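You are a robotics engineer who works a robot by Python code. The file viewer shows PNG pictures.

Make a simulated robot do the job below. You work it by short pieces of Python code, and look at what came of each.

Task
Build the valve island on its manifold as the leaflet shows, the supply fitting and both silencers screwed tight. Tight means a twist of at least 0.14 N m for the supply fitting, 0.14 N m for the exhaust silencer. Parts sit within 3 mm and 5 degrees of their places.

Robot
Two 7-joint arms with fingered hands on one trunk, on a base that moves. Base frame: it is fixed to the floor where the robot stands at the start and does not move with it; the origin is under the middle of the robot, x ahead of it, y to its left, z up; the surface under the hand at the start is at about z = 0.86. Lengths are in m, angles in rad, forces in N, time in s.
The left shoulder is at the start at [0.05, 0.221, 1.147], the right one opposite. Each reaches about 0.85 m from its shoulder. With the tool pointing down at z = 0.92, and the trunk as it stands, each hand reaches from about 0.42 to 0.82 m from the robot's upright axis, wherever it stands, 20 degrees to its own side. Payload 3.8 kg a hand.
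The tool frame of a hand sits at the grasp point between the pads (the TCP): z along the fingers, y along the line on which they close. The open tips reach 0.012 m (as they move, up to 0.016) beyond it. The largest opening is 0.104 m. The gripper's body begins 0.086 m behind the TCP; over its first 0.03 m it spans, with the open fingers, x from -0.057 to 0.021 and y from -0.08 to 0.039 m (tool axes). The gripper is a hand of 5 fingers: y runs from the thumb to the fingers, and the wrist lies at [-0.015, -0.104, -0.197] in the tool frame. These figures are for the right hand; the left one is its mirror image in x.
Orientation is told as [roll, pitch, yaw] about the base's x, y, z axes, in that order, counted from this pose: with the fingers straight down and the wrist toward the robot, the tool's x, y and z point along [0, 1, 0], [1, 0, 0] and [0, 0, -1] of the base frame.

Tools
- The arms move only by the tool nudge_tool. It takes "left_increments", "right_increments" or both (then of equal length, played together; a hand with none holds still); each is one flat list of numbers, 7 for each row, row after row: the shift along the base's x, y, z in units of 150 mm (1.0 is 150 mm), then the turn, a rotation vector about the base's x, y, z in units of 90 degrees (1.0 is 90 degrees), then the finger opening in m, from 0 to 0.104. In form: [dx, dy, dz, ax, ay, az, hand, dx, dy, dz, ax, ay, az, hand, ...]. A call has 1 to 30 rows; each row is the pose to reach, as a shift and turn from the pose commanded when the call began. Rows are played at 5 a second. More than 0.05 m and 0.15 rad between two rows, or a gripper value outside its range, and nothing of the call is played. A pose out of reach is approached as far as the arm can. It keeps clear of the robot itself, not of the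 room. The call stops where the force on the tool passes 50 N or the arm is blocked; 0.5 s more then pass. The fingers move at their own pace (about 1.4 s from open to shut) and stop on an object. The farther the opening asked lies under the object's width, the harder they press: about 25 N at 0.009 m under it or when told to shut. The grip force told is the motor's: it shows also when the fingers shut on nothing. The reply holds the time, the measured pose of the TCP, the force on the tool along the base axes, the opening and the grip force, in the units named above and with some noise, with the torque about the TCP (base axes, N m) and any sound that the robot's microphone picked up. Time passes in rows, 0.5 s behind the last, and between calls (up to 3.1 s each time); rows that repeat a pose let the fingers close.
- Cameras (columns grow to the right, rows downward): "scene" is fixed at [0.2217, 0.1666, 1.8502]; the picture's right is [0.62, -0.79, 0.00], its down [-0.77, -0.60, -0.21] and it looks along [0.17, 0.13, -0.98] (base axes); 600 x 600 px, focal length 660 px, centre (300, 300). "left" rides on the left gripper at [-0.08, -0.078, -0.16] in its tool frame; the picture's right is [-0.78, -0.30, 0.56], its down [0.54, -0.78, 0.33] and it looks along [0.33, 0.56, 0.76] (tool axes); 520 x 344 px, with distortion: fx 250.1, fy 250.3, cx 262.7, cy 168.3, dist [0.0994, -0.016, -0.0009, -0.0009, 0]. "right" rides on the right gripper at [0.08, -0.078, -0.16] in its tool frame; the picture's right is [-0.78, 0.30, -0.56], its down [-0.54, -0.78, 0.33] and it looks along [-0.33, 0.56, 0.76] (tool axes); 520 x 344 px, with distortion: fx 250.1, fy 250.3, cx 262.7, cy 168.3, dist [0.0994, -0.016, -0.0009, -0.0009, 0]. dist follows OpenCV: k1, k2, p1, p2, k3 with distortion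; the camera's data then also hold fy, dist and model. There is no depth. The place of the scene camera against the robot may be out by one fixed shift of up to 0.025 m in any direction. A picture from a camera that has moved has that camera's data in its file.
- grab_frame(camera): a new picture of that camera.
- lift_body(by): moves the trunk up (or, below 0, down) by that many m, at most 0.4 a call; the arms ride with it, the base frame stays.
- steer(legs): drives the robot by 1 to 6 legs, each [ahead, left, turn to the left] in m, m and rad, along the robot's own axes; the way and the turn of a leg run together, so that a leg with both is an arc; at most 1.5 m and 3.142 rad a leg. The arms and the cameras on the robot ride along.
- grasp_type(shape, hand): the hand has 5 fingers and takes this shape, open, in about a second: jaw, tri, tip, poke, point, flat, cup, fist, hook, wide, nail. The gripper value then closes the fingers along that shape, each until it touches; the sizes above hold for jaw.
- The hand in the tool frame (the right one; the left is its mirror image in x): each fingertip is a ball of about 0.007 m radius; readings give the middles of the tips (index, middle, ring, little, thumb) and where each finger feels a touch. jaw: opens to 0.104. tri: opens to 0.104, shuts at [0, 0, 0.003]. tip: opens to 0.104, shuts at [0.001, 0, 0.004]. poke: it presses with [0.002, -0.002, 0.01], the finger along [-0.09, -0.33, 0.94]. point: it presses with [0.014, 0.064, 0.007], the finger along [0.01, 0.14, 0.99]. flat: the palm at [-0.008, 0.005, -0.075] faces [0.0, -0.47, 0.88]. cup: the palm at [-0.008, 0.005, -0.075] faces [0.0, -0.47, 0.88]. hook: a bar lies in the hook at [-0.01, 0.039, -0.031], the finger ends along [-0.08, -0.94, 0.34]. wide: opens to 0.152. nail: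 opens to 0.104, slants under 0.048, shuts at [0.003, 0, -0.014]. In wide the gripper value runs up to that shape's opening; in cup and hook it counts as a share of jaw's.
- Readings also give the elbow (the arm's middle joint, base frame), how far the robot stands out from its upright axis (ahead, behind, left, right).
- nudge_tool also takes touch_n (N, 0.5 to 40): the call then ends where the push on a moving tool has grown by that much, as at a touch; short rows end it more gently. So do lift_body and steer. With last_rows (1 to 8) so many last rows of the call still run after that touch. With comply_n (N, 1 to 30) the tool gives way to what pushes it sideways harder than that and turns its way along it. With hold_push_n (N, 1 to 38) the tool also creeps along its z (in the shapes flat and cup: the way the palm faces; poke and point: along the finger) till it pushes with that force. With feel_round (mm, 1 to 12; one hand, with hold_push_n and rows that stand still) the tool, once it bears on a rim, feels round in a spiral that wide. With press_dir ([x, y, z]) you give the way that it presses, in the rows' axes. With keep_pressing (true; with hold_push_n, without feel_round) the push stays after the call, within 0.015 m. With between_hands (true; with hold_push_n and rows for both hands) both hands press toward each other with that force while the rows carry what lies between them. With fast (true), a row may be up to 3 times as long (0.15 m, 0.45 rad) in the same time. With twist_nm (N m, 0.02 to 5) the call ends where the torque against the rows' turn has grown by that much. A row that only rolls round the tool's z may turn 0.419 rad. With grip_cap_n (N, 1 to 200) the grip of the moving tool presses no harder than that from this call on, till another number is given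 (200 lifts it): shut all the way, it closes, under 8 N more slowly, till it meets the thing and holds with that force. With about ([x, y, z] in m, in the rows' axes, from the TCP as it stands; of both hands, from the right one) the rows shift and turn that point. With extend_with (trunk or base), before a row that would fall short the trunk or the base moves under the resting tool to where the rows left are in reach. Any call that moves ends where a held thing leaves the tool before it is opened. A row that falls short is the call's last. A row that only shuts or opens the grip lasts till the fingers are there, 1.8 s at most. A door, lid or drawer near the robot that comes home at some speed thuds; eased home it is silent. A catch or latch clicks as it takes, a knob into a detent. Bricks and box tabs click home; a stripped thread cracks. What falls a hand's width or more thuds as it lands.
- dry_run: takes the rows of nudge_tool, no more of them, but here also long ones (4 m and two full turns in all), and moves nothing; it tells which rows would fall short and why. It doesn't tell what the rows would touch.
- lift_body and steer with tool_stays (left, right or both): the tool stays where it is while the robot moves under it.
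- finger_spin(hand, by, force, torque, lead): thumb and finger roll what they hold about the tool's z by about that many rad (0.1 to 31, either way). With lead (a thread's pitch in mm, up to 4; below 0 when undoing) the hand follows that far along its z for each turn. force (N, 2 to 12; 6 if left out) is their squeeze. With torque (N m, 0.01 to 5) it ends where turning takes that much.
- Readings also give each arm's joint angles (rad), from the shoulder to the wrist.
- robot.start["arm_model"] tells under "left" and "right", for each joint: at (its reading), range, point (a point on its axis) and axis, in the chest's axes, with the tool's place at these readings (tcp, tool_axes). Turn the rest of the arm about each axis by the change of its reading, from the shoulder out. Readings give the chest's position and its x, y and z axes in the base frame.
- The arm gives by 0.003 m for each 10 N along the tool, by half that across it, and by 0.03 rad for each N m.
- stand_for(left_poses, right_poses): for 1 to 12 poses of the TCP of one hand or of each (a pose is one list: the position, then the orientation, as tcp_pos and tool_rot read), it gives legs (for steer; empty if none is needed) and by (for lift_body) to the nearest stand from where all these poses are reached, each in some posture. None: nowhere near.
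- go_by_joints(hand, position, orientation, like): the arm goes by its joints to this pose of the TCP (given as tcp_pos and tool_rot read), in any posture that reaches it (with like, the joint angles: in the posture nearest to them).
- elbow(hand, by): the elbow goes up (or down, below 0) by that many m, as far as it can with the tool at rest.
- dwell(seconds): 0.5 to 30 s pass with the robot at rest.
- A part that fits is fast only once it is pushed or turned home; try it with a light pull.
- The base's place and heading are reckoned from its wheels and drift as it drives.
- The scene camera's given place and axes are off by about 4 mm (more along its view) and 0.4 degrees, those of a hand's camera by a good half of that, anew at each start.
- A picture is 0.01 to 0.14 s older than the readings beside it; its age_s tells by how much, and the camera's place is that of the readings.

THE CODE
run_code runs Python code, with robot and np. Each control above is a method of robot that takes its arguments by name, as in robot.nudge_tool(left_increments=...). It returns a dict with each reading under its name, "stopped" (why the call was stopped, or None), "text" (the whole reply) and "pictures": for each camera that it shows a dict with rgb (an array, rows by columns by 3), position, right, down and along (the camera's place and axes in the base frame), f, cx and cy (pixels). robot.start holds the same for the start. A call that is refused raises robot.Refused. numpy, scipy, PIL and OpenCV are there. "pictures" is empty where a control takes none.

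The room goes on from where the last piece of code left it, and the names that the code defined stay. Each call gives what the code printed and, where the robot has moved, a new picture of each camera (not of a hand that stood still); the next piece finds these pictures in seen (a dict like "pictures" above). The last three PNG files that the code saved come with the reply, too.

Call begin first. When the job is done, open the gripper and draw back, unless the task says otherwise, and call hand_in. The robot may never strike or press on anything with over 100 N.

Request:
begin()

```text
The code runs in /workdir/runs/start0.
time_s: 0.0
left_tcp_pos: [0.3795, 0.4612, 1.1894]
left_tool_rot: [0.0, 0.001, 0.0]
left_wrist_force: [0.1, 0.0, -0.5]
left_wrist_torque: [-0.01, -0.02, -0.01]
left_finger_gap: 0.1037
left_gripper_force: 0.1
left_shape: jaw
left_fingertips: [[-0.0058, 0.0583, 0.0031], [0.0108, 0.0598, 0.0041], [0.0282, 0.0592, -0.0005], [0.0428, 0.057, -0.0197], [0.0001, -0.0595, 0.0023]]
left_joint angles: [0.442, 1.395, 0.623, 1.873, 1.489, -1.878, 0.206]
left_elbow: [0.0797, 0.5114, 1.1197]
right_tcp_pos: [0.4241, 0.0758, 1.1136]
right_tool_rot: [0.003, -0.001, -0.001]
right_wrist_force: [0.0, -0.8, 0.6]
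right_wrist_torque: [-0.03, 0.01, 0.03]
right_finger_gap: 0.1037
right_gripper_force: 0.1
right_shape: jaw
right_fingertips: [[0.006, 0.0574, 0.0032], [-0.0108, 0.0593, 0.0044], [-0.0281, 0.0592, 0.0004], [-0.0429, 0.057, -0.0194], [-0.0002, -0.0592, 0.0024]]
right_joint angles: [1.939, 0.215, -1.281, 1.843, -1.927, 1.852, -1.625]
right_elbow: [0.3327, -0.2563, 1.2209]
trunk travel left (down, up): [-0.225, 0.231]
robot x, y, heading: [0.0019, 0.0013, -0.001]
stands out: [0.5, 0.316, 0.573, 0.316]
chest position: [0.0099, -0.0008, 1.1518]
chest axes: [[0.99, 0.0, -0.141], [0.0, 1.0, -0.0001], [0.141, 0.0001, 0.99]]
at 0 s; pictures: scene, right, left
```

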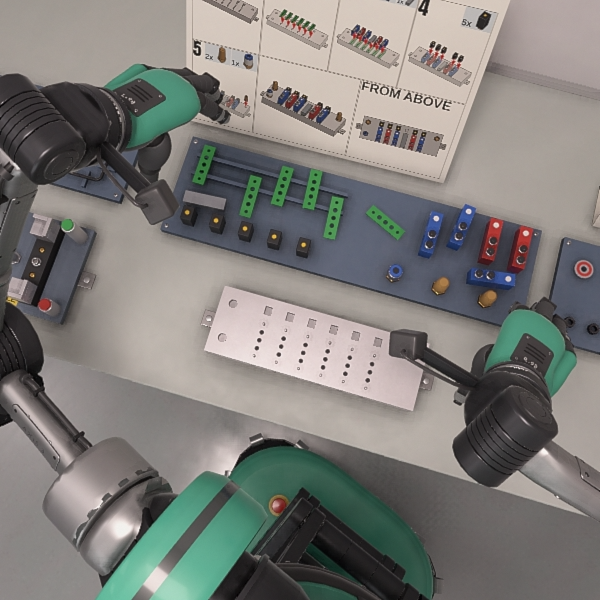

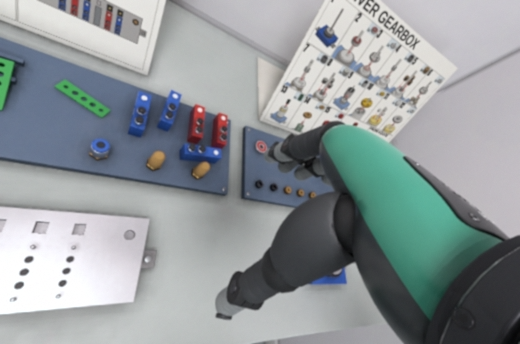

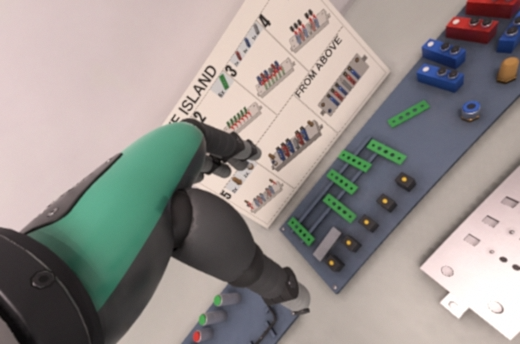

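```python
from PIL import Image
import cv2, json
print(robot.start.keys())
for k,v in robot.start['pictures'].items():
    print(k,{a:(b if a!='rgb' else b.shape) for a,b in v.items()})
def save(img,name,box=None,s=2):
    im=Image.fromarray(img)
    if box: im=im.crop(box)
    im=im.resize((int(im.width*s),int(im.height*s)),Image.LANCZOS)
    im.save(name)
P=robot.start['pictures']
save(P['scene']['rgb'],'a.png',(170,0,520,200),3.5)
save(P['scene']['rgb'],'b.png',(150,120,560,430),3)
save(P['left']['rgb'],'c.png',None,2.5)
print(robot.start['arm_model'])
```

```text
dict_keys(['stopped', 'text', 'time_s', 'left_tcp_pos', 'left_tool_rot', 'left_wrist_force', 'left_wrist_torque', 'left_finger_gap', 'left_gripper_force', 'left_shape', 'left_fingertips', 'left_joint angles', 'left_elbow', 'right_tcp_pos', 'right_tool_rot', 'right_wrist_force', 'right_wrist_torque', 'right_finger_gap', 'right_gripper_force', 'right_shape', 'right_fingertips', 'right_joint angles', 'right_elbow', 'trunk travel left (down, up)', 'robot x, y, heading', 'stands out', 'chest position', 'chest axes', 'pictures', 'arm_model'])
scene {'position': array([0.2217, 0.1666, 1.8502]), 'right': array([ 0.6151, -0.7885,  0.    ]), 'down': array([-0.7703, -0.601 , -0.2131]), 'along': array([ 0.168 ,  0.1311, -0.977 ]), 'f': 660.1, 'cx': 300.0, 'cy': 300.0, 'age_s': 0.07, 'rgb': (600, 600, 3)}
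right {'position': array([0.346 , 0.1565, 1.2738]), 'right': array([ 0.2981, -0.776 ,  0.556 ]), 'down': array([-0.7765, -0.5358, -0.3316]), 'along': array([ 0.5552, -0.3328, -0.7622]), 'f': 250.1, 'cx': 262.7, 'cy': 168.3, 'fy': 250.3, 'dist': array([ 0.0994, -0.016 , -0.0009, -0.0009,  0.    ]), 'model': 'radial', 'age_s': 0.028, 'rgb': (344, 520, 3)}
left {'position': array([0.3012, 0.3805, 1.3506]), 'right': array([-0.2957, -0.7759, -0.5573]), 'down': array([-0.7768,  0.5348, -0.3326]), 'along': array([ 0.5561,  0.3346, -0.7608]), 'f': 250.1, 'cx': 262.7, 'cy': 168.3, 'fy': 250.3, 'dist': array([ 0.0994, -0.016 , -0.0009, -0.0009,  0.    ]), 'model': 'radial', 'age_s': 0.042, 'rgb': (344, 520, 3)}
{'left': {'at': [0.44244, 1.39522, 0.62221, 1.87239, 1.48911, -1.87797, 0.20612], 'range': [[-1.15192, 2.96706], [-0.40143, 2.56563], [-2.56563, 2.56563], [0.03491, 2.51327], [-2.86234, 2.86234], [-2.00713, 2.00713], [-3.00197, 3.00197]], 'point': [[0.0397, 0.1519, 0.0003], [0.0397, 0.2209, 0.0003], [0.0463, 0.3072, -0.0136], [0.076, 0.5115, -0.0202], [0.129, 0.5197, 0.0748], [0.2281, 0.4761, 0.2698], [0.2671, 0.4761, 0.231]], 'axis': [[0.0, -1.0, -0.0001], [0.9036, 0.0, 0.4283], [-0.0748, -0.9847, 0.1577], [0.8694, -0.1418, -0.4733], [-0.4442, 0.1953, -0.8744], [-0.1449, -0.9788, -0.145], [-0.7085, 0.0003, 0.7058]], 'slides': [False, False, False, False, False, False, False], 'tcp': [0.3593, 0.4611, 0.0892], 'tool_axes': [[0.0004, 1.0, 0.0], [0.99, -0.0004, 0.1411], [0.1411, -0.0001, -0.99]]}, 'right': {'at': [1.93889, 0.21555, -1.28142, 1.84307, -1.92667, 1.85214, -1.62525], 'range': [[-1.15192, 2.96706], [-0.40143, 2.56563], [-2.56563, 2.56563], [0.03491, 2.51327], [-2.86234, 2.86234], [-2.00713, 2.00713], [-3.00197, 3.00197]], 'point': [[0.0397, -0.1522, 0.0002], [0.0397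, -0.2213, 0.0002], [0.1196, -0.24, 0.031], [0.3085, -0.256, 0.113], [0.3184, -0.154, 0.1502], [0.2827, 0.0599, 0.2021], [0.3216, 0.06, 0.1633]], 'axis': [[0.0, -1.0, -0.0001], [0.3601, 0.0001, -0.9329], [0.9113, -0.2139, 0.3517], [-0.402, -0.2789, 0.8721], [-0.1599, 0.9592, 0.233], [-0.705, 0.0542, -0.7071], [0.7081, 0.0002, -0.7061]], 'slides': [False, False, False, False, False, False, False], 'tcp': [0.4138, 0.075, 0.0215], 'tool_axes': [[-0.0003, 1.0, 0.0], [0.9901, 0.0003, 0.1406], [0.1406, 0.0, -0.9901]]}}
at 0 s; pictures: a.png, b.png, c.png
```

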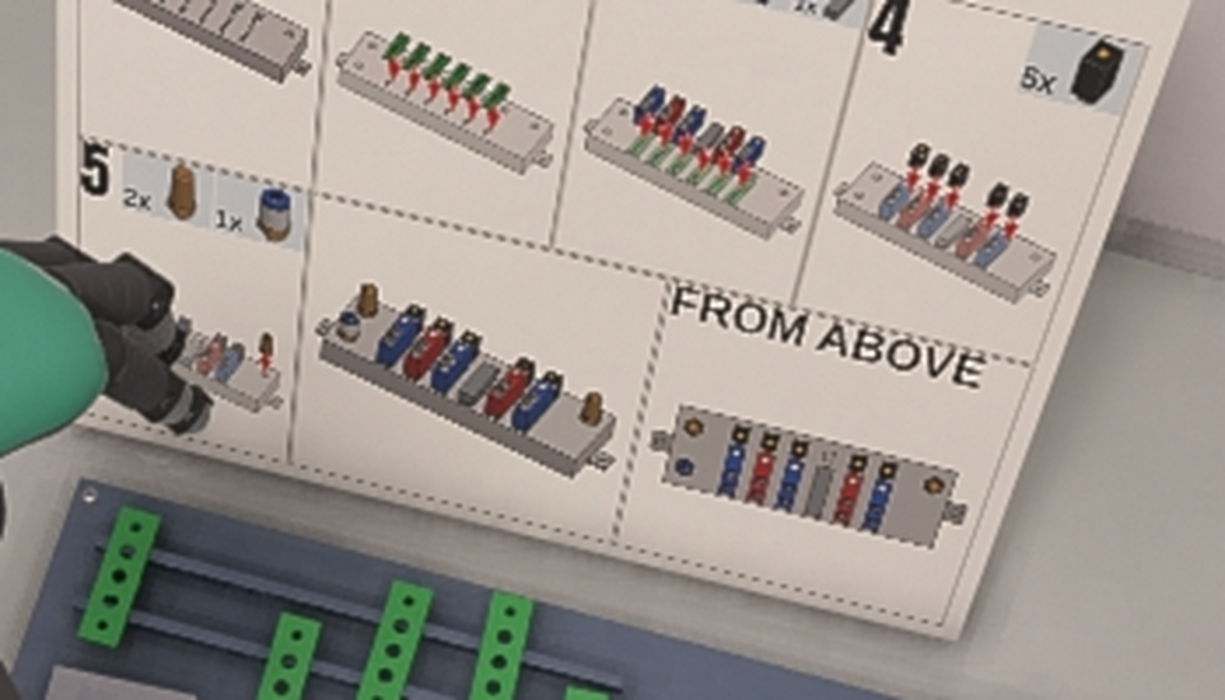

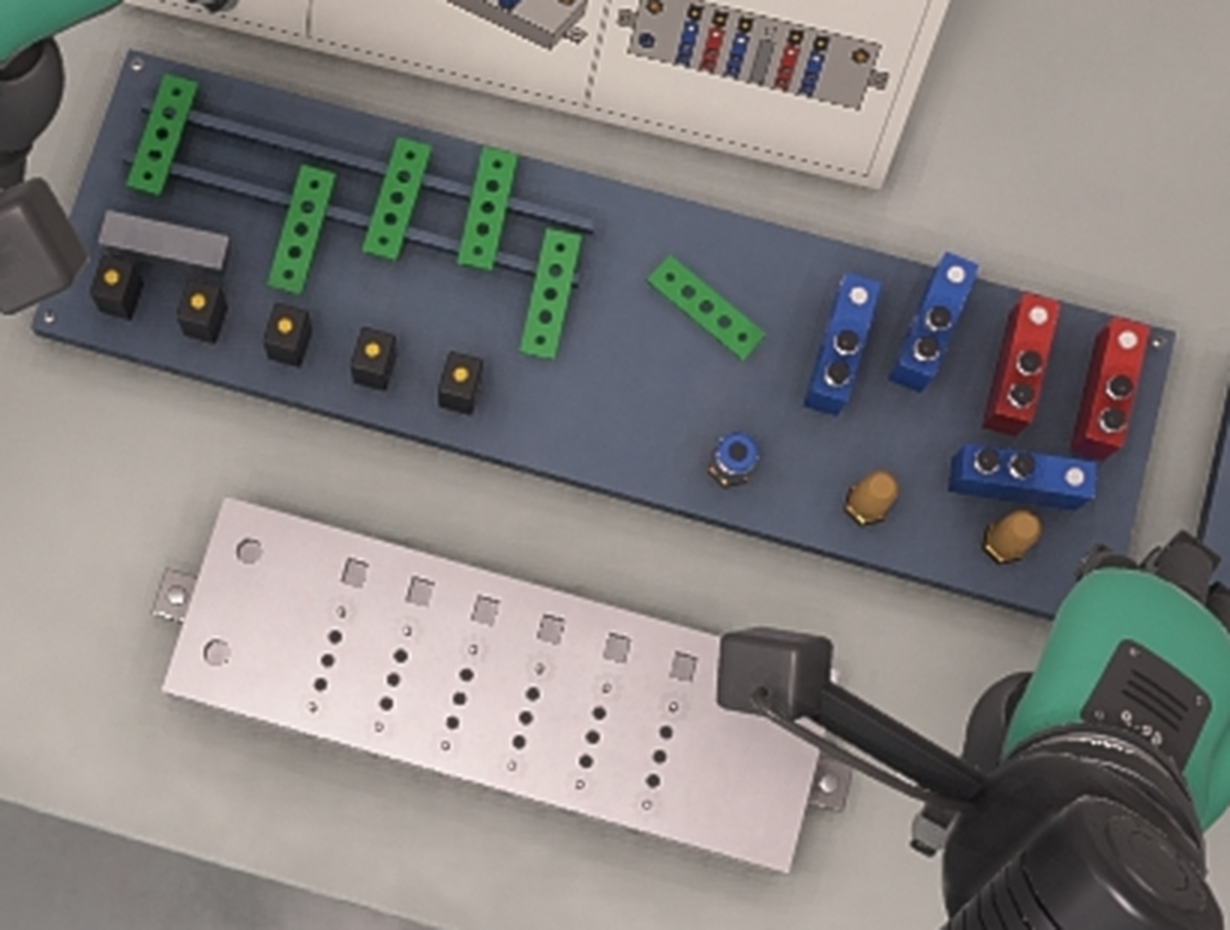

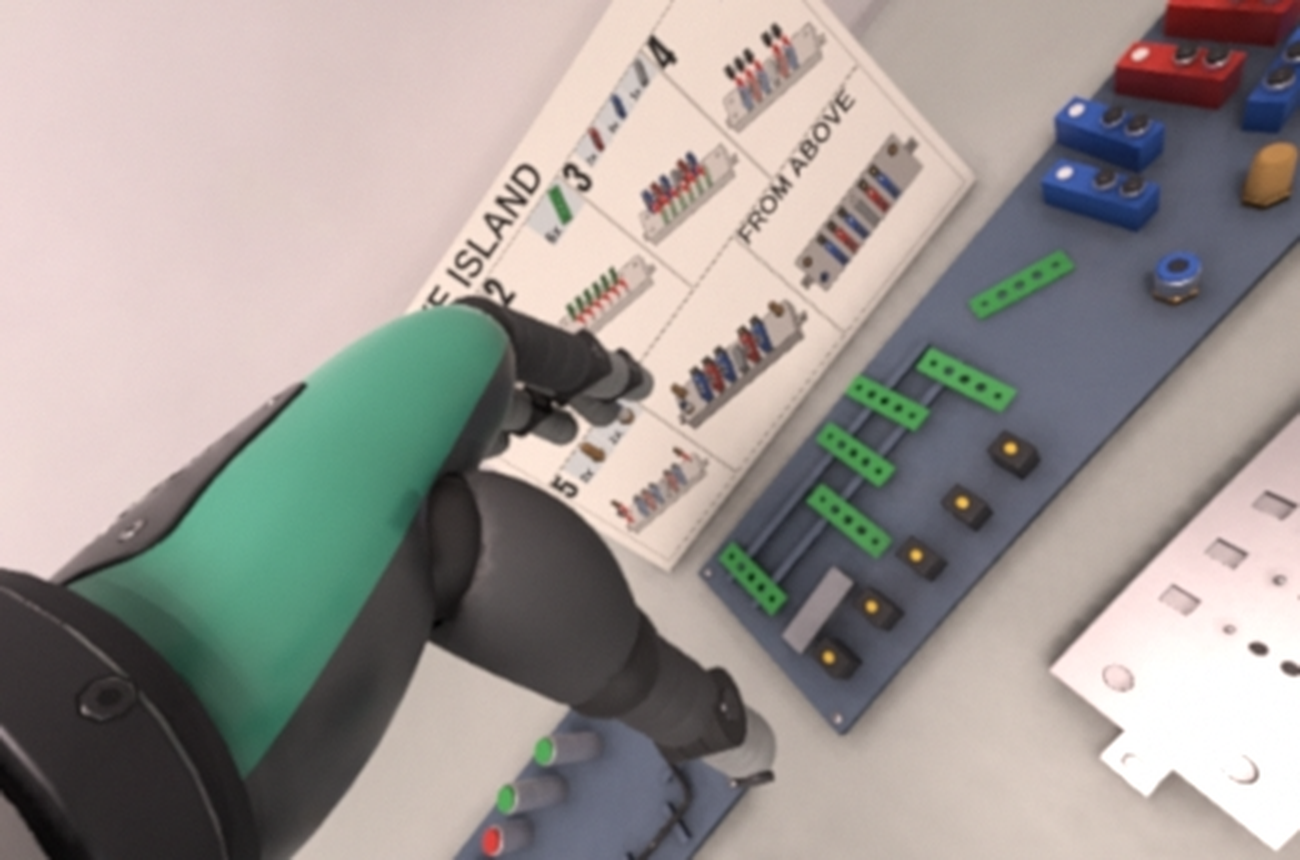

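```python
from scipy.spatial.transform import Rotation as Rot
from scipy.optimize import least_squares
np.set_printoptions(precision=4,suppress=True,linewidth=160)
R0=np.array([[0,1,0],[1,0,0],[0,0,-1.]]).T
def rpy2R(r): return Rot.from_euler('xyz',r).as_matrix()@R0
def R2rpy(R): return Rot.from_matrix(R@R0.T).as_euler('xyz')
def camR(c):
    R=np.array([c['right'],c['down'],c['along']]).T
    u,s,vt=np.linalg.svd(R); return u@vt
def camK(c): return np.array([[c['f'],0,c['cx']],[0,c.get('fy',c['f']),c['cy']],[0,0,1.]])
def camD(c): return np.array(c.get('dist',np.zeros(5)),float)
def proj(c,X):
    X=np.atleast_2d(X).astype(float)
    Xc=(X-c['position'])@camR(c)
    x=Xc[:,0]/Xc[:,2]; y=Xc[:,1]/Xc[:,2]
    k1,k2,p1,p2,k3=camD(c); r2=x*x+y*y
    d=1+k1*r2+k2*r2**2+k3*r2**3
    xd=x*d+2*p1*x*y+p2*(r2+2*x*x); yd=y*d+p1*(r2+2*y*y)+2*p2*x*y
    K=camK(c)
    return np.stack([K[0,0]*xd+K[0,2],K[1,1]*yd+K[1,2]],1)
def ray(c,uv):
    uv=np.atleast_2d(np.array(uv,float))
    n=cv2.undistortPointsIter(uv.reshape(-1,1,2),camK(c),camD(c),None,None,(cv2.TERM_CRITERIA_COUNT|cv2.TERM_CRITERIA_EPS,50,1e-10)).reshape(-1,2)
    d=np.c_[n,np.ones(len(n))]@camR(c).T
    return d/np.linalg.norm(d,axis=1,keepdims=True)
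def onz(c,uv,z):
    d=ray(c,uv); t=(z-c['position'][2])/d[:,2]
    return c['position']+d*t[:,None]
def tri(obs):
    A=np.zeros((3,3));b=np.zeros(3)
    for c,uv in obs:
        d=ray(c,uv)[0];M=np.eye(3)-np.outer(d,d);A+=M;b+=M@c['position']
    X=np.linalg.solve(A,b)
    return X,[np.round(proj(c,X)[0]-uv,1) for c,uv in obs]
S=P['scene'];L=P['left'];Rr=P['right']
print('fitting',tri([(L,(471,106)),(Rr,(99,146))]), tri([(S,(396,270.5)),(L,(471,106)),(Rr,(99,146))]))
print('gasket flat',tri([(L,(408.5,114)),(Rr,(82.5,98))]), tri([(S,(385.5,222.5)),(L,(408.5,114)),(Rr,(82.5,98))]))
for n,uv,z in [('man TL',(225,286),.88),('man BL',(204.5,350),.88),('man BR',(413,410.5),.88),('tray TL',(193,137),.87),('tray BL',(161,230),.87),('tray TR',(542,231),.87),('leaf BR',(443,182),.86),('bench edge',(50,368),.86),('bench edge',(590,516),.86)]:
    print(n,onz(S,uv,z))
```

```text
fitting (array([0.4942, 0.2241, 0.9134]), [array([2. , 1.8]), array([ 1.6, -2.5])]) (array([0.5021, 0.2182, 0.9018]), [array([-7.3, -0.7]), array([ 1.9, -0.1]), array([ 9.5, -0.7])])
gasket flat (array([0.5522, 0.2817, 0.8888]), [array([0.8, 1. ]), array([ 0.9, -1.3])]) (array([0.5607, 0.2773, 0.8789]), [array([-7.1, -0.6]), array([ 1. , -0.9]), array([8.2, 0.9])])
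man TL [[0.3359 0.3995 0.88  ]]
man BL [[0.2419 0.3616 0.88  ]]
man BR [[0.36   0.0665 0.88  ]]
tray TL [[0.4958 0.5985 0.87  ]]
tray BL [[0.3451 0.5372 0.87  ]]
tray TR [[0.7084 0.0689 0.87  ]]
leaf BR [[0.6846 0.238  0.86  ]]
bench edge [[0.0787 0.5312 0.86  ]]
bench edge [[ 0.3978 -0.2231  0.86  ]]
at 0 s; pictures: none, as the robot has not moved
```

```python
AM=robot.start['arm_model']
def fk(h,q,full=False):
    m=AM[h];R=np.eye(3);p=np.zeros(3);pts=[]
    for i in range(7):
        a=np.array(m['axis'][i]);a/=np.linalg.norm(a);c=np.array(m['point'][i])
        pts.append(R@c+p)
        Ri=Rot.from_rotvec(a*(q[i]-m['at'][i])).as_matrix()
        p=R@(c-Ri@c)+p;R=R@Ri
    T=np.array(m['tool_axes']).T
    if full: return R@np.array(m['tcp'])+p,R@T,np.array(pts)
    return R@np.array(m['tcp'])+p,R@T
st=robot.start
Cp=np.array(st['chest position']);CR=np.array(st['chest axes']).T
p,R=fk('right',st['right_joint angles']);print(CR@p+Cp,R2rpy(CR@R))
def ik(h,pos,R,Cp,CR,q0=None):
    m=AM[h];rg=np.array(m['range']);mid=rg.mean(1);half=(rg[:,1]-rg[:,0])/2
    pc=CR.T@(pos-Cp);Rc=CR.T@R
    def f(q):
        p,Rq=fk(h,q)
        return np.r_[(p-pc)*100,Rot.from_matrix(Rq@Rc.T).as_rotvec()*20,0.1*((q-mid)/half)**3]
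    r=least_squares(f,np.clip(m['at'] if q0 is None else q0,rg[:,0]+1e-3,rg[:,1]-1e-3),bounds=(rg[:,0],rg[:,1]),max_nfev=60)
    q=r.x
    return q,np.abs(r.fun[:6]).max(),np.min(np.minimum(q-rg[:,0],rg[:,1]-q))
import time
t=time.time()
for dz in (0,0.1,0.18):
  for d in (0.41,0.48,0.55):
    out=[]
    for (x,y,yaw) in [(d,0.13,0),(d,0.13,90),(d,-0.13,0),(d,-0.13,90),(d+0.04,-0.1,-20),(d+0.23,-0.27,90),(d+0.23,-0.27,0),(d+0.23,0.0,90),(d+0.23,0.0,30)]:
        q,e,mg=ik('right',np.array([x,y,0.89]),rpy2R([0,0,np.radians(yaw)]),Cp+[0,0,dz],CR)
        out.append('%.2f%s'%(mg,'!' if e>0.05 else ''))
    print(dz,d,out)
print(time.time()-t)
```

```text
[0.4225 0.0745 1.1149] [ 0.0005 -0.0001  0.0007]
0 0.41 ['0.40', '0.00!', '0.09', '0.00!', '0.31', '0.00!', '0.61', '0.00!', '0.38']
0 0.48 ['0.43', '0.00!', '0.33', '0.00!', '0.57', '0.00!', '0.39', '0.00!', '0.00!']
0 0.55 ['0.39', '0.00!', '0.61', '0.00!', '0.69', '0.00!', '0.00!', '0.00!', '0.00!']
0.1 0.41 ['0.37', '0.00!', '0.14', '0.00!', '0.38', '0.00!', '0.70', '0.00!', '0.40']
0.1 0.48 ['0.39', '0.00!', '0.26', '0.00!', '0.44', '0.00!', '0.40', '0.00!', '0.00!']
0.1 0.55 ['0.34', '0.00!', '0.39', '0.00!', '0.51', '0.00!', '0.00!', '0.00!', '0.00!']
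0.18 0.41 ['0.34', '0.00', '0.00', '0.00!', '0.22', '0.00!', '0.64', '0.00!', '0.34']
0.18 0.48 ['0.34', '0.00!', '0.09', '0.00!', '0.30', '0.00!', '0.24', '0.00!', '0.00!']
0.18 0.55 ['0.27', '0.00!', '0.24', '0.00!', '0.41', '0.00!', '0.00!', '0.00!', '0.00!']
7.180835723876953
at 0 s; pictures: none, as the robot has not moved
```

```python
def rodr(a,t):
    K=np.array([[0,-a[2],a[1]],[a[2],0,-a[0]],[-a[1],a[0],0]]);return np.eye(3)+np.sin(t)*K+(1-np.cos(t))*K@K
MM={h:dict(a=np.array(AM[h]['axis'])/np.linalg.norm(AM[h]['axis'],axis=1,keepdims=True),c=np.array(AM[h]['point']),at=np.array(AM[h]['at']),rg=np.array(AM[h]['range']),tcp=np.array(AM[h]['tcp']),T=np.array(AM[h]['tool_axes']).T) for h in ('left','right')}
def fkJ(h,q):
    m=MM[h];R=np.eye(3);p=np.zeros(3);pts=[];ax=[]
    for i in range(7):
        c=m['c'][i];pts.append(R@c+p);ax.append(R@m['a'][i])
        Ri=rodr(m['a'][i],q[i]-m['at'][i]);p=R@(c-Ri@c)+p;R=R@Ri
    t=R@m['tcp']+p;ax=np.array(ax);pts=np.array(pts)
    return t,R@m['T'],np.vstack([np.cross(ax,t-pts).T,ax.T]),pts
def ik2(h,pos,R,Cp,CR,q0,it=60):
    m=MM[h];rg=m['rg'];mid=rg.mean(1);half=(rg[:,1]-rg[:,0])/2
    pc=CR.T@(pos-Cp);Rc=CR.T@R;q=np.array(q0,float);W=np.array([1,1,1,.3,.3,.3])
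    for k in range(it):
        p,Rq,J,pts=fkJ(h,q)
        e=np.r_[pc-p,cv2.Rodrigues(Rc@Rq.T)[0].ravel()]*W;J=J*W[:,None]
        s=(q-mid)/half;w=1/(1+30*s**8)
        Jp=(J*w).T@np.linalg.inv((J*w)@J.T+1e-5*np.eye(6))
        dq=Jp@e+(np.eye(7)-Jp@J)@(-0.15*s**5 if k<it-6 else 0*s)
        n=np.abs(dq).max()
        if n>0.3:dq*=0.3/n
        q=np.clip(q+dq,rg[:,0],rg[:,1])
    return q,np.linalg.norm(e),np.min(np.minimum(q-rg[:,0],rg[:,1]-q))
t=time.time()
yaws=[-90,-75,-60,-45,-30,-15,0,15,30,45,60,75,90,105]
print(yaws)
for dz in (0,0.12):
  for (x,y) in [(0.41,0.0),(0.48,0.1),(0.48,0),(0.48,-0.1),(0.48,-0.25),(0.6,0),(0.6,-0.25),(0.7,0),(0.7,-0.25)]:
    res={}
    for seq in ([0,15,30,45,60,75,90,105],[0,-15,-30,-45,-60,-75,-90]):
        q=MM['right']['at']
        for yw in seq:
            q,e,mg=ik2('right',np.array([x,y,0.89]),rpy2R([0,0,np.radians(yw)]),Cp+[0,0,dz],CR,q,30)
            res[yw]='%.2f'%mg if e<0.002 else ' -- '
    print(dz,(x,y),' '.join(res[y] for y in yaws))
print(time.time()-t)
```

```text
[-90, -75, -60, -45, -30, -15, 0, 15, 30, 45, 60, 75, 90, 105]
0 (0.41, 0.0) 0.32 0.36 0.40 0.43 0.47 0.38 0.31 0.27 0.27 0.30 0.37  --   --   -- 
0 (0.48, 0.1)  --  0.05 0.13 0.22 0.32 0.42 0.52 0.61 0.69 0.70 0.29  --   --   -- 
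0 (0.48, 0) 0.27 0.33 0.38 0.43 0.49 0.58 0.53 0.51 0.51 0.56 0.09  --   --   -- 
0 (0.48, -0.1) 0.30 0.34 0.37 0.41 0.47 0.40 0.36 0.36 0.40 0.30  --   --   --   -- 
0 (0.48, -0.25) 0.27 0.30 0.35 0.38 0.32 0.30 0.31 0.35 0.13  --   --   --   --   -- 
0 (0.6, 0)  --  0.18 0.32 0.44 0.55 0.65 0.72 0.75 0.57 0.09  --   --   --   -- 
0 (0.6, -0.25) 0.32 0.39 0.47 0.59 0.65 0.66 0.75 0.39  --   --   --   --   --   -- 
0 (0.7, 0)  --   --   --   --  0.23 0.39 0.50 0.50 0.05  --   --   --   --   -- 
0 (0.7, -0.25)  --  0.45 0.61 0.74 0.76 0.79 0.51 0.04  --   --   --   --   --   -- 
0.12 (0.41, 0.0) 0.32 0.34 0.37 0.40 0.46 0.45 0.35 0.25 0.22 0.35 0.49 0.02  --   -- 
0.12 (0.48, 0.1)  --  0.01 0.11 0.20 0.28 0.36 0.44 0.47 0.46 0.58 0.44  --   --   -- 
0.12 (0.48, 0) 0.28 0.34 0.38 0.45 0.53 0.50 0.41 0.35 0.38 0.57 0.30  --   --   -- 
0.12 (0.48, -0.1) 0.34 0.36 0.40 0.47 0.48 0.37 0.28 0.28 0.42 0.47  --   --   --   -- 
0.12 (0.48, -0.25) 0.35 0.39 0.47 0.41 0.30 0.24 0.27 0.44 0.33  --   --   --   --   -- 
0.12 (0.6, 0)  --   --  0.23 0.37 0.47 0.57 0.56 0.59 0.63 0.09  --   --   --   -- 
0.12 (0.6, -0.25) 0.43 0.51 0.63 0.56 0.50 0.48 0.55 0.52  --   --   --   --   --   -- 
0.12 (0.7, 0)  --   --   --   --   --  0.20 0.35 0.41  --   --   --   --   --   -- 
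0.12 (0.7, -0.25)  --   --  0.48 0.69 0.69 0.73 0.54  --   --   --   --   --   --   -- 
3.0679666996002197
at 0 s; pictures: none, as the robot has not moved
```

```python
qf=MM['right']['at'].copy();qf[4]+=np.pi;qf[5]*=-1;qf[6]+=np.pi
print(qf,fkJ('right',qf)[0],fkJ('right',MM['right']['at'])[0])
yaws=[-60,-45,-30,-15,0,15,30,45,60,75,90,105,120]
print(yaws)
for h,q00,sg in (('right',qf,1),('left',MM['left']['at'],-1)):
 for dz in (0,0.12):
  for (x,y) in [(0.41,0.0),(0.48,0.12),(0.48,0),(0.48,-0.12),(0.48,-0.25),(0.6,0),(0.6,-0.25),(0.7,0),(0.7,-0.25)]:
    res={}
    for seq in ([0,15,30,45,60,75,90,105,120],[0,-15,-30,-45,-60]):
        q=q00
        for yw in seq:
            q,e,mg=ik2(h,np.array([x,y*sg,0.89]),rpy2R([0,0,np.radians(yw*sg)]),Cp+[0,0,dz],CR,q,30)
            res[yw]='%.2f'%mg if e<0.002 else ' -- '
            if yw==90:q90=q
    print(h,dz,(x,y*sg),' '.join(res[y] for y in yaws),np.round(q90,2))
```

```text
[ 1.9389  0.2155 -1.2814  1.8431  1.2149 -1.8521  1.5163] [0.4139 0.0748 0.0216] [0.4138 0.075  0.0215]
[-60, -45, -30, -15, 0, 15, 30, 45, 60, 75, 90, 105, 120]
right 0 (0.41, 0.0) 0.28 0.39 0.41 0.38 0.31 0.27 0.27 0.30 0.37 0.46 0.56 0.68 0.67 [ 1.3   0.72 -1.29  1.95  1.56 -1.09 -0.45]
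right 0 (0.48, 0.12) 0.07 0.17 0.27 0.37 0.49 0.59 0.66 0.70 0.72 0.70 0.64 0.57 0.48 [ 1.37  0.24 -1.3   1.42  1.51 -1.12 -0.51]
right 0 (0.48, 0) 0.36 0.40 0.45 0.50 0.53 0.51 0.51 0.56 0.64 0.74 0.84 0.71 0.59 [ 1.31  0.59 -1.23  1.65  1.62 -1.16 -0.64]
right 0 (0.48, -0.12) 0.34 0.38 0.43 0.37 0.34 0.35 0.39 0.46 0.55 0.67 0.76 0.63 0.53 [ 1.22  0.87 -1.11  1.72  1.75 -1.24 -0.87]
right 0 (0.48, -0.25) 0.33 0.38 0.32 0.30 0.31 0.35 0.43 0.52 0.64 0.76 0.62 0.52 0.44 [ 1.07  1.08 -0.92  1.63  1.88 -1.38 -1.16]
right 0 (0.6, 0) 0.32 0.44 0.52 0.58 0.63 0.79 0.85 0.85 0.81 0.74 0.65 0.50  --  [ 1.41  0.25 -1.14  0.93  1.66 -1.3  -1.02]
right 0 (0.6, -0.25) 0.44 0.51 0.58 0.67 0.76 0.85 0.94 0.89 0.78 0.65 0.52 0.37  --  [ 1.42  0.68 -1.17  0.9   1.9  -1.49 -1.41]
right 0 (0.7, 0)  --   --  0.24 0.39 0.46 0.52 0.53 0.49  --   --   --   --   --  [ 1.56 -0.01 -1.28  0.33  1.86 -1.31 -1.34]
right 0 (0.7, -0.25) 0.52 0.58 0.66 0.75 0.83 0.90 0.89 0.69  --   --   --   --   --  [ 1.62  0.21 -0.83  0.05  1.44 -1.6  -1.76]
right 0.12 (0.41, 0.0) 0.25 0.29 0.35 0.41 0.47 0.43 0.43 0.46 0.52 0.61 0.71 0.83 0.75 [ 1.04  0.67 -1.31  1.8   1.39 -0.96 -0.61]
right 0.12 (0.48, 0.12) 0.04 0.15 0.26 0.37 0.48 0.56 0.62 0.66 0.67 0.65 0.59 0.50 0.39 [ 1.14  0.19 -1.3   1.26  1.38 -1.   -0.68]
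right 0.12 (0.48, 0) 0.32 0.37 0.42 0.48 0.60 0.66 0.66 0.71 0.78 0.89 0.92 0.81 0.67 [ 1.08  0.52 -1.23  1.5   1.48 -1.04 -0.81]
right 0.12 (0.48, -0.12) 0.32 0.38 0.45 0.53 0.50 0.50 0.54 0.61 0.70 0.82 0.89 0.73 0.61 [ 0.98  0.79 -1.1   1.57  1.63 -1.11 -1.04]
right 0.12 (0.48, -0.25) 0.38 0.45 0.48 0.46 0.47 0.51 0.58 0.67 0.79 0.91 0.75 0.62 0.53 [ 0.84  0.96 -0.88  1.48  1.75 -1.26 -1.33]
right 0.12 (0.6, 0) 0.25 0.40 0.51 0.59 0.66 0.72 0.76 0.76 0.73 0.65 0.52  --   --  [ 1.24  0.12 -1.08  0.67  1.57 -1.19 -1.26]
right 0.12 (0.6, -0.25) 0.48 0.54 0.68 0.84 0.95 1.00 1.09 1.08 0.92 0.74 0.59  --   --  [ 1.22  0.5  -0.98  0.63  1.71 -1.42 -1.64]
right 0.12 (0.7, 0)  --   --   --  0.20 0.35 0.41 0.39  --   --   --   --   --   --  [ 1.4  -0.13 -1.24  0.1   1.86 -1.21 -1.56]
right 0.12 (0.7, -0.25) 0.48 0.68 0.78 0.84 0.88 0.85 0.67 0.16  --   --   --   --   --  [ 1.44  0.19 -0.78  0.03  1.41 -1.45 -1.87]
left 0 (0.41, -0.0) 0.28 0.39 0.41 0.37 0.31 0.27 0.27 0.30 0.36 0.45 0.56 0.68 0.67 [ 1.3   0.73 -1.29  1.95  1.56 -1.09 -0.46]
left 0 (0.48, -0.12) 0.08 0.17 0.27 0.38 0.50 0.59 0.67 0.71 0.73 0.70 0.65 0.58 0.48 [ 1.37  0.25 -1.3   1.43  1.51 -1.12 -0.51]
left 0 (0.48, 0) 0.36 0.40 0.45 0.50 0.52 0.50 0.51 0.56 0.63 0.74 0.84 0.71 0.59 [ 1.31  0.59 -1.23  1.65  1.62 -1.17 -0.64]
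left 0 (0.48, 0.12) 0.34 0.38 0.43 0.37 0.34 0.35 0.39 0.46 0.55 0.67 0.75 0.63 0.53 [ 1.2   0.87 -1.09  1.72  1.74 -1.25 -0.87]
left 0 (0.48, 0.25) 0.33 0.38 0.32 0.30 0.31 0.36 0.43 0.53 0.64 0.71 0.61 0.52 0.43 [ 1.05  1.08 -0.89  1.63  1.87 -1.4  -1.16]
left 0 (0.6, 0) 0.33 0.44 0.52 0.57 0.58 0.75 0.84 0.85 0.82 0.75 0.65 0.51  --  [ 1.4   0.25 -1.14  0.94  1.66 -1.3  -1.02]
left 0 (0.6, 0.25) 0.44 0.51 0.56 0.61 0.64 0.78 0.85 0.83 0.75 0.64 0.52 0.37  --  [ 1.42  0.68 -1.17  0.9   1.9  -1.49 -1.42]
left 0 (0.7, 0)  --   --  0.25 0.40 0.45 0.52 0.53 0.49  --   --   --   --   --  [ 1.55 -0.01 -1.26  0.33  1.85 -1.32 -1.34]
left 0 (0.7, 0.25) 0.50 0.54 0.61 0.69 0.75 0.81 0.83 0.68  --   --   --   --   --  [ 1.6   0.21 -0.6   0.06  1.2  -1.62 -1.77]
left 0.12 (0.41, -0.0) 0.07 0.16 0.25 0.35 0.42 0.43 0.43 0.46 0.52 0.61 0.71 0.83 0.74 [ 0.92  0.64 -1.16  1.8   1.32 -1.05 -0.64]
left 0.12 (0.48, -0.12) 0.05 0.16 0.27 0.38 0.47 0.56 0.62 0.66 0.67 0.65 0.59 0.51 0.40 [ 1.13  0.19 -1.29  1.27  1.38 -1.01 -0.69]
left 0.12 (0.48, 0) 0.10 0.19 0.29 0.37 0.52 0.65 0.66 0.70 0.78 0.88 0.91 0.79 0.67 [ 1.02  0.51 -1.15  1.5   1.44 -1.09 -0.82]
left 0.12 (0.48, 0.12) 0.20 0.29 0.39 0.50 0.50 0.50 0.54 0.61 0.70 0.82 0.80 0.70 0.61 [ 0.86  0.73 -0.91  1.57  1.52 -1.21 -1.04]
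left 0.12 (0.48, 0.25) 0.32 0.41 0.48 0.46 0.47 0.51 0.58 0.68 0.79 0.78 0.69 0.60 0.52 [ 0.76  0.92 -0.74  1.48  1.68 -1.32 -1.33]
left 0.12 (0.6, 0) 0.26 0.41 0.50 0.55 0.58 0.67 0.72 0.74 0.71 0.64 0.52  --   --  [ 1.23  0.12 -1.05  0.68  1.54 -1.2  -1.26]
left 0.12 (0.6, 0.25) 0.39 0.50 0.60 0.71 0.75 0.85 0.88 0.86 0.79 0.69 0.58  --   --  [ 1.21  0.5  -0.94  0.63  1.68 -1.43 -1.64]
left 0.12 (0.7, 0)  --   --   --  0.22 0.34 0.41 0.40  --   --   --   --   --   --  [ 1.36  0.01 -1.29  0.37  1.85 -1.17 -1.43]
left 0.12 (0.7, 0.25) 0.48 0.58 0.64 0.67 0.68 0.72 0.67 0.16  --   --   --   --   --  [ 1.43  0.19 -0.36  0.03  0.98 -1.47 -1.89]
at 0 s; pictures: none, as the robot has not moved
```

```python
r=robot.steer(legs=[[-0.02,-0.008,0],[0,0,0.384],[0,0.07,0]])
print(r['text'])
```

```text
time_s: 3.3
left_tcp_pos: [0.1358, 0.6259, 1.1908]
left_tool_rot: [-0.001, 0.001, 0.379]
left_wrist_force: [0.1, -0.4, 0.8]
left_wrist_torque: [0.02, 0.02, 0.04]
left_finger_gap: 0.1037
left_gripper_force: 0.0
left_shape: jaw
left_fingertips: [[-0.0058, 0.0583, 0.0031], [0.0108, 0.0598, 0.0041], [0.0282, 0.0592, -0.0005], [0.0428, 0.057, -0.0197], [0.0001, -0.0595, 0.0023]]
left_joint angles: [0.443, 1.395, 0.623, 1.873, 1.489, -1.878, 0.206]
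left_elbow: [-0.1565, 0.5667, 1.1222]
right_tcp_pos: [0.3195, 0.2848, 1.1157]
right_tool_rot: [-0.001, 0.002, 0.381]
right_wrist_force: [0.4, -1.2, -0.2]
right_wrist_torque: [0.0, 0.03, -0.04]
right_finger_gap: 0.1037
right_gripper_force: 0.0
right_shape: jaw
right_fingertips: [[0.006, 0.0574, 0.0032], [-0.0108, 0.0593, 0.0044], [-0.0281, 0.0592, 0.0004], [-0.0429, 0.057, -0.0194], [-0.0002, -0.0592, 0.0024]]
right_joint angles: [1.939, 0.216, -1.281, 1.843, -1.927, 1.852, -1.625]
right_elbow: [0.3589, -0.058, 1.2193]
trunk travel left (down, up): [-0.225, 0.231]
robot x, y, heading: [-0.0444, 0.06, 0.381]
stands out: [0.5, 0.373, 0.572, 0.358]
chest position: [-0.0346, 0.0611, 1.1527]
chest axes: [[0.9194, 0.3673, -0.1411], [-0.3709, 0.9287, 0.0008], [0.1313, 0.0516, 0.99]]
at 3 s; pictures: scene, right, left
```

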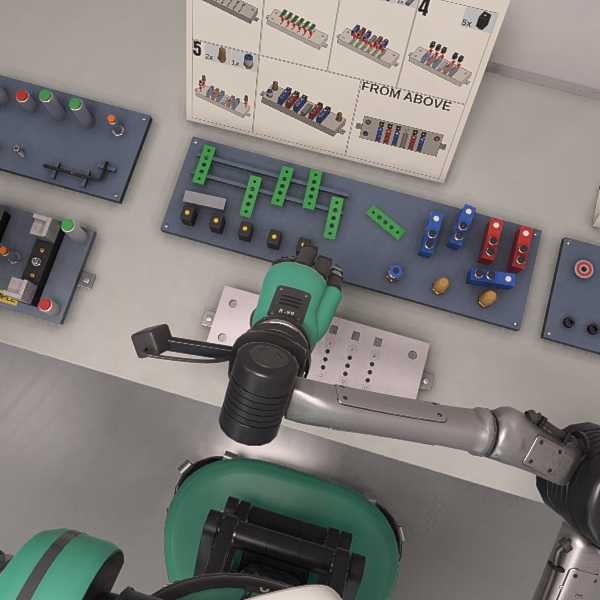

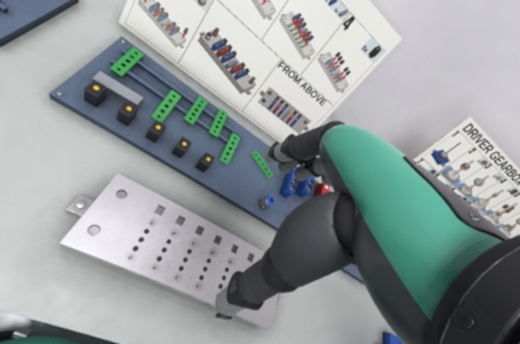

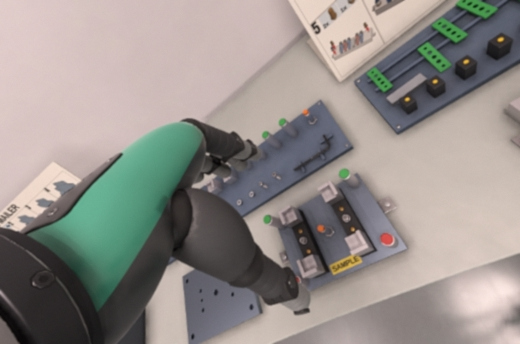

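```python
HD=0.381;O=np.array([-0.0444,0.06,0]);RW=Rot.from_euler('z',HD).as_matrix()
def toW(p): return (np.asarray(p,float)-O)@RW
def toB(p): return np.asarray(p,float)@RW.T+O
LAST=dict(r)
def upd(r):
    for k,v in r.items():
        if k!='pictures': LAST[k]=v
    return r
def pose(h,r=None):
    r=r or LAST
    return toW(r[h+'_tcp_pos']),RW.T@rpy2R(r[h+'_tool_rot'])
def Rd(yaw=0,pitch=0,roll=0): return rpy2R(np.radians([roll,pitch,yaw]))
def frc(h,r=None):
    r=r or LAST
    return np.array(r[h+'_wrist_force'])@RW
def trq(h,r=None):
    r=r or LAST
    return np.array(r[h+'_wrist_torque'])@RW
def show(h,r=None,tag=''):
    r=r or LAST;p,R=pose(h,r)
    print(tag,h,'p',np.round(p,4),'rpy',np.round(np.degrees(R2rpy(R)),1),'F',np.round(frc(h,r),1),'T',np.round(trq(h,r),2),'gap',r[h+'_finger_gap'],'gf',r[h+'_gripper_force'],'stop:',r.get('stopped'),[ (k,r[k]) for k in r if 'sound' in k or 'heard' in k or 'touch' in k] if r is not LAST else '')
GR={'left':0.104,'right':0.104}
def mkrows(h,dp,rv,g,step=0.04,astep=0.13,n=None,hold=0):
    dp=RW@np.asarray(dp,float);rv=RW@np.asarray(rv,float)
    n=n or max(1,int(np.ceil(max(np.linalg.norm(dp)/step,np.linalg.norm(rv)/astep))))
    rows=[]
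    for i in list(range(1,n+1))+[n]*hold:
        rows+=list(dp*i/n/0.15)+list(rv*i/n/(np.pi/2))+[g]
    return [float(x) for x in rows]
def rel(h,dp=(0,0,0),rv=(0,0,0),g=None,step=0.04,astep=0.13,n=None,hold=0,**kw):
    if g is not None: GR[h]=g
    return upd(robot.nudge_tool(**{h+'_increments':mkrows(h,dp,rv,GR[h],step,astep,n,hold)},**kw))
def goto(h,p=None,R=None,g=None,**kw):
    p0,R0_=pose(h)
    dp=np.zeros(3) if p is None else np.asarray(p,float)-p0
    rv=np.zeros(3) if R is None else Rot.from_matrix(R@R0_.T).as_rotvec()
    r=rel(h,dp,rv,g,**kw)
    if r['stopped']: print('STOP',r['stopped'])
    return r
def camW(c):
    d=dict(c);d['position']=toW(c['position'])
    for k in('right','down','along'): d[k]=np.asarray(c[k])@RW
    return d
show('left');show('right')
r=goto('right',[0.42,-0.15,1.2]);show('right',r);print(r['text'])
for i in range(4):
    r=upd(robot.dwell(seconds=0.5));show('right',r)
```

```text
left p [0.3777 0.4583 1.1908] rpy [-0.1  0.1 -0.1] F [-0.1 -0.4  0.8] T [0.03 0.01 0.04] gap 0.1037 gf 0.0 stop: None 
 right p [0.4214 0.0734 1.1157] rpy [-0.1  0.1  0. ] F [-0.1 -1.3 -0.2] T [ 0.01  0.03 -0.04] gap 0.1037 gf 0.0 stop: None 
 right p [ 0.4207 -0.1525  1.1987] rpy [0.1 0.  0. ] F [ 0.4 -0.1 -0.4] T [-0.01  0.03 -0.03] gap 0.1038 gf 0.1 stop: None []
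time_s: 5.0
left_tcp_pos: [0.1353, 0.6259, 1.189]
left_tool_rot: [-0.001, -0.001, 0.381]
left_wrist_force: [-0.4, -0.8, 0.1]
left_wrist_torque: [0.03, -0.02, 0.02]
left_finger_gap: 0.1037
left_gripper_force: 0.1
left_shape: jaw
left_fingertips: [[-0.0058, 0.0583, 0.0031], [0.0108, 0.0598, 0.0041], [0.0282, 0.0592, -0.0005], [0.0428, 0.057, -0.0197], [0.0001, -0.0595, 0.0023]]
left_joint angles: [0.442, 1.389, 0.621, 1.874, 1.485, -1.88, 0.206]
left_elbow: [-0.1586, 0.5632, 1.1234]
right_tcp_pos: [0.4028, 0.0749, 1.1987]
right_tool_rot: [0.001, 0.0, 0.381]
right_wrist_force: [0.4, 0.1, -0.4]
right_wrist_torque: [-0.02, 0.02, -0.03]
right_finger_gap: 0.1038
right_gripper_force: 0.1
right_shape: jaw
right_fingertips: [[0.006, 0.0574, 0.0032], [-0.0108, 0.0593, 0.0044], [-0.0281, 0.0592, 0.0004], [-0.0429, 0.057, -0.0194], [-0.0002, -0.0592, 0.0024]]
right_joint angles: [2.124, 0.929, -1.204, 2.063, -1.609, 1.791, -2.035]
right_elbow: [0.3278, -0.265, 1.2365]
right joints allow a turn about the tool's z of: [2.094, -0.873]
trunk travel left (down, up): [-0.225, 0.231]
robot x, y, heading: [-0.0444, 0.0599, 0.381]
stands out: [0.5, 0.373, 0.573, 0.51]
chest position: [-0.0363, 0.0623, 1.1539]
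chest axes: [[0.9195, 0.3674, -0.1395], [-0.371, 0.9286, 0.0001], [0.1296, 0.0517, 0.9902]]
 right p [ 0.4206 -0.1521  1.1984] rpy [-0.1  0.   0. ] F [-0.3  0.7 -1. ] T [ 0.01 -0.03  0.  ] gap 0.1038 gf 0.1 stop: None []
 right p [ 0.422  -0.1517  1.1991] rpy [-0.1  0.   0. ] F [-0.7  0.1  0.6] T [-0.   -0.01  0.02] gap 0.1038 gf 0.1 stop: None []
 right p [ 0.422  -0.1516  1.199 ] rpy [-0.1  0.   0. ] F [ 0.5 -0.2  0.6] T [ 0.01 -0.    0.01] gap 0.1038 gf 0.1 stop: None []
 right p [ 0.422  -0.1516  1.199 ] rpy [-0.1  0.   0. ] F [ 0.6  0.7 -0.1] T [0.04 0.   0.02] gap 0.1038 gf 0.1 stop: None []
at 7 s; pictures: scene, right
```

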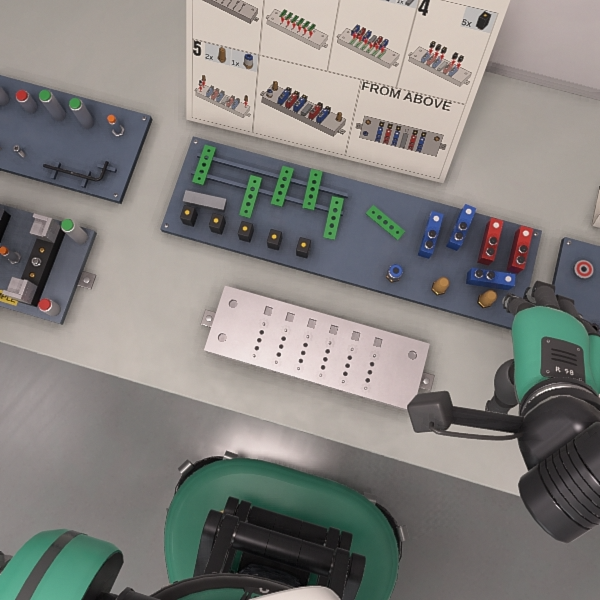

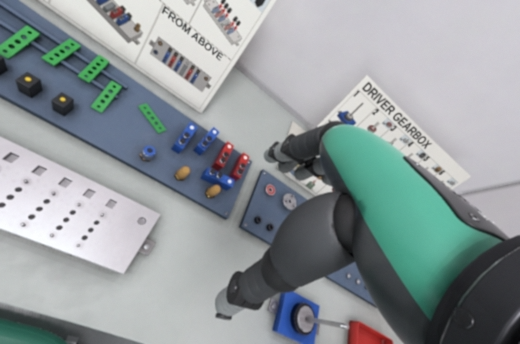

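```python
def chestW():
    return toW(LAST['chest position']),RW.T@np.array(LAST['chest axes']).T
def gbj(h,p,R,like=None):
    kw={} if like is None else dict(like=[float(x) for x in like])
    return upd(robot.go_by_joints(hand=h,position=[float(x) for x in toB(p)],orientation=[float(x) for x in R2rpy(RW@R)],**kw))
scene0=camW(robot.grab_frame(camera='scene')['pictures']['scene'])
q=np.array(LAST['right_joint angles']);q[4]+=np.pi;q[5]*=-1;q[6]+=np.pi
Cp,CR=chestW()
tp=np.array([0.42,-0.2,1.17]);tR=Rd(45)
q2,e,mg=ik2('right',tp,tR,Cp,CR,q);print(q2,e,mg)
q1=np.array(LAST['right_joint angles'])
for s in np.linspace(0,1,9):
    p,R,J,pts=fkJ('right',q1+(q2-q1)*s);print(CR@p+Cp)
try:
    r=gbj('right',tp,tR,q2);print(r['text'])
except robot.Refused as ex: print(ex)
```

```text
[ 2.0236  1.2288 -1.2315  2.0094  1.9037 -1.4415  0.1059] 2.237726045655905e-16 0.5038747084609159
[ 0.4208 -0.1501  1.1995]
[ 0.3655 -0.0451  1.2204]
[0.3186 0.0157 1.3143]
[0.3321 0.0103 1.4338]
[ 0.4111 -0.0485  1.5052]
[ 0.5087 -0.1227  1.4819]
[ 0.56   -0.1754  1.3766]
[ 0.5267 -0.1951  1.2506]
[ 0.42 -0.2   1.17]
time_s: 12.3
left_tcp_pos: [0.1355, 0.6262, 1.1888]
left_tool_rot: [0.001, -0.002, 0.378]
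left_wrist_force: [-0.7, -0.8, 0.4]
left_wrist_torque: [0.05, 0.01, -0.02]
left_finger_gap: 0.1037
left_gripper_force: 0.1
left_shape: jaw
left_fingertips: [[-0.0058, 0.0583, 0.0031], [0.0108, 0.0598, 0.0041], [0.0282, 0.0592, -0.0005], [0.0428, 0.057, -0.0197], [0.0001, -0.0595, 0.0023]]
left_joint angles: [0.449, 1.396, 0.62, 1.871, 1.491, -1.88, 0.206]
left_elbow: [-0.1575, 0.5616, 1.1209]
right_tcp_pos: [0.419, 0.03, 1.1697]
right_tool_rot: [-0.002, -0.001, 1.169]
right_wrist_force: [0.1, 0.1, -0.2]
right_wrist_torque: [0.03, -0.01, 0.02]
right_finger_gap: 0.1038
right_gripper_force: 0.0
right_shape: jaw
right_fingertips: [[0.006, 0.0574, 0.0032], [-0.0108, 0.0593, 0.0044], [-0.0281, 0.0592, 0.0004], [-0.0429, 0.057, -0.0194], [-0.0002, -0.0592, 0.0024]]
right_joint angles: [2.0, 1.22, -1.196, 2.007, 1.897, -1.456, 0.112]
right_elbow: [0.2918, -0.3334, 1.1933]
trunk travel left (down, up): [-0.225, 0.231]
robot x, y, heading: [-0.0444, 0.0599, 0.381]
stands out: [0.504, 0.373, 0.573, 0.558]
chest position: [-0.0366, 0.062, 1.1519]
chest axes: [[0.9193, 0.3672, -0.1416], [-0.371, 0.9287, -0.0001], [0.1315, 0.0526, 0.9899]]
at 12 s; pictures: scene, right
```

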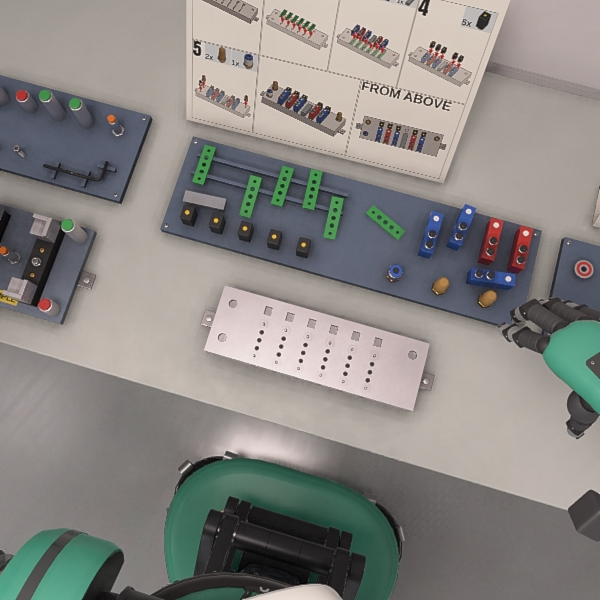

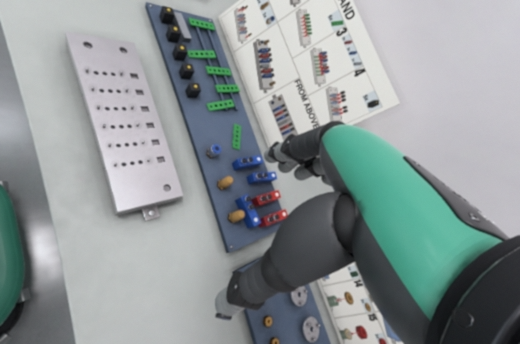

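```python
VIEWS=[]
def snap(h,tag=''):
    r=robot.grab_frame(camera=h)
    c=camW(r['pictures'][h]);c['h']=h;c['tag']=tag
    if h+'_tcp_pos' in r: upd(r)
    if h!='scene': c['tcp'],c['R']=pose(h)
    VIEWS.append(c);c['id']=len(VIEWS)-1
    return c
rr=robot.grab_frame(camera='right');print(rr.keys());print(rr['text'])
c=snap('right','first')
def grid(img,name,box=None,s=3,step=20,marks=None):
    from PIL import ImageDraw
    im=Image.fromarray(img)
    box=box or (0,0,im.width,im.height);box=[int(b) for b in box]
    im=im.crop(box);im=im.resize((int(im.width*s),int(im.height*s)),Image.BICUBIC)
    d=ImageDraw.Draw(im)
    if step:
      for x in range((box[0]//step+1)*step,box[2],step):
        X=(x+0.5-box[0])*s;d.line([X,0,X,8],fill='yellow');d.text((X+2,8),str(x),fill='yellow')
      for y in range((box[1]//step+1)*step,box[3],step):
        Y=(y+0.5-box[1])*s;d.line([0,Y,8,Y],fill='yellow');d.text((10,Y-5),str(y),fill='yellow')
    if marks is not None:
        for u,v in marks:
            X=(u+0.5-box[0])*s;Y=(v+0.5-box[1])*s;d.line([X-4,Y,X+4,Y],fill='magenta');d.line([X,Y-4,X,Y+4],fill='magenta')
    if name: im.save(name)
    return im
grid(c['rgb'],'a.png',(40,0,420,270),3.5)
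```

```text
dict_keys(['stopped', 'text', 'taken', 'pictures'])
taken
at 12 s; pictures: a.png
```

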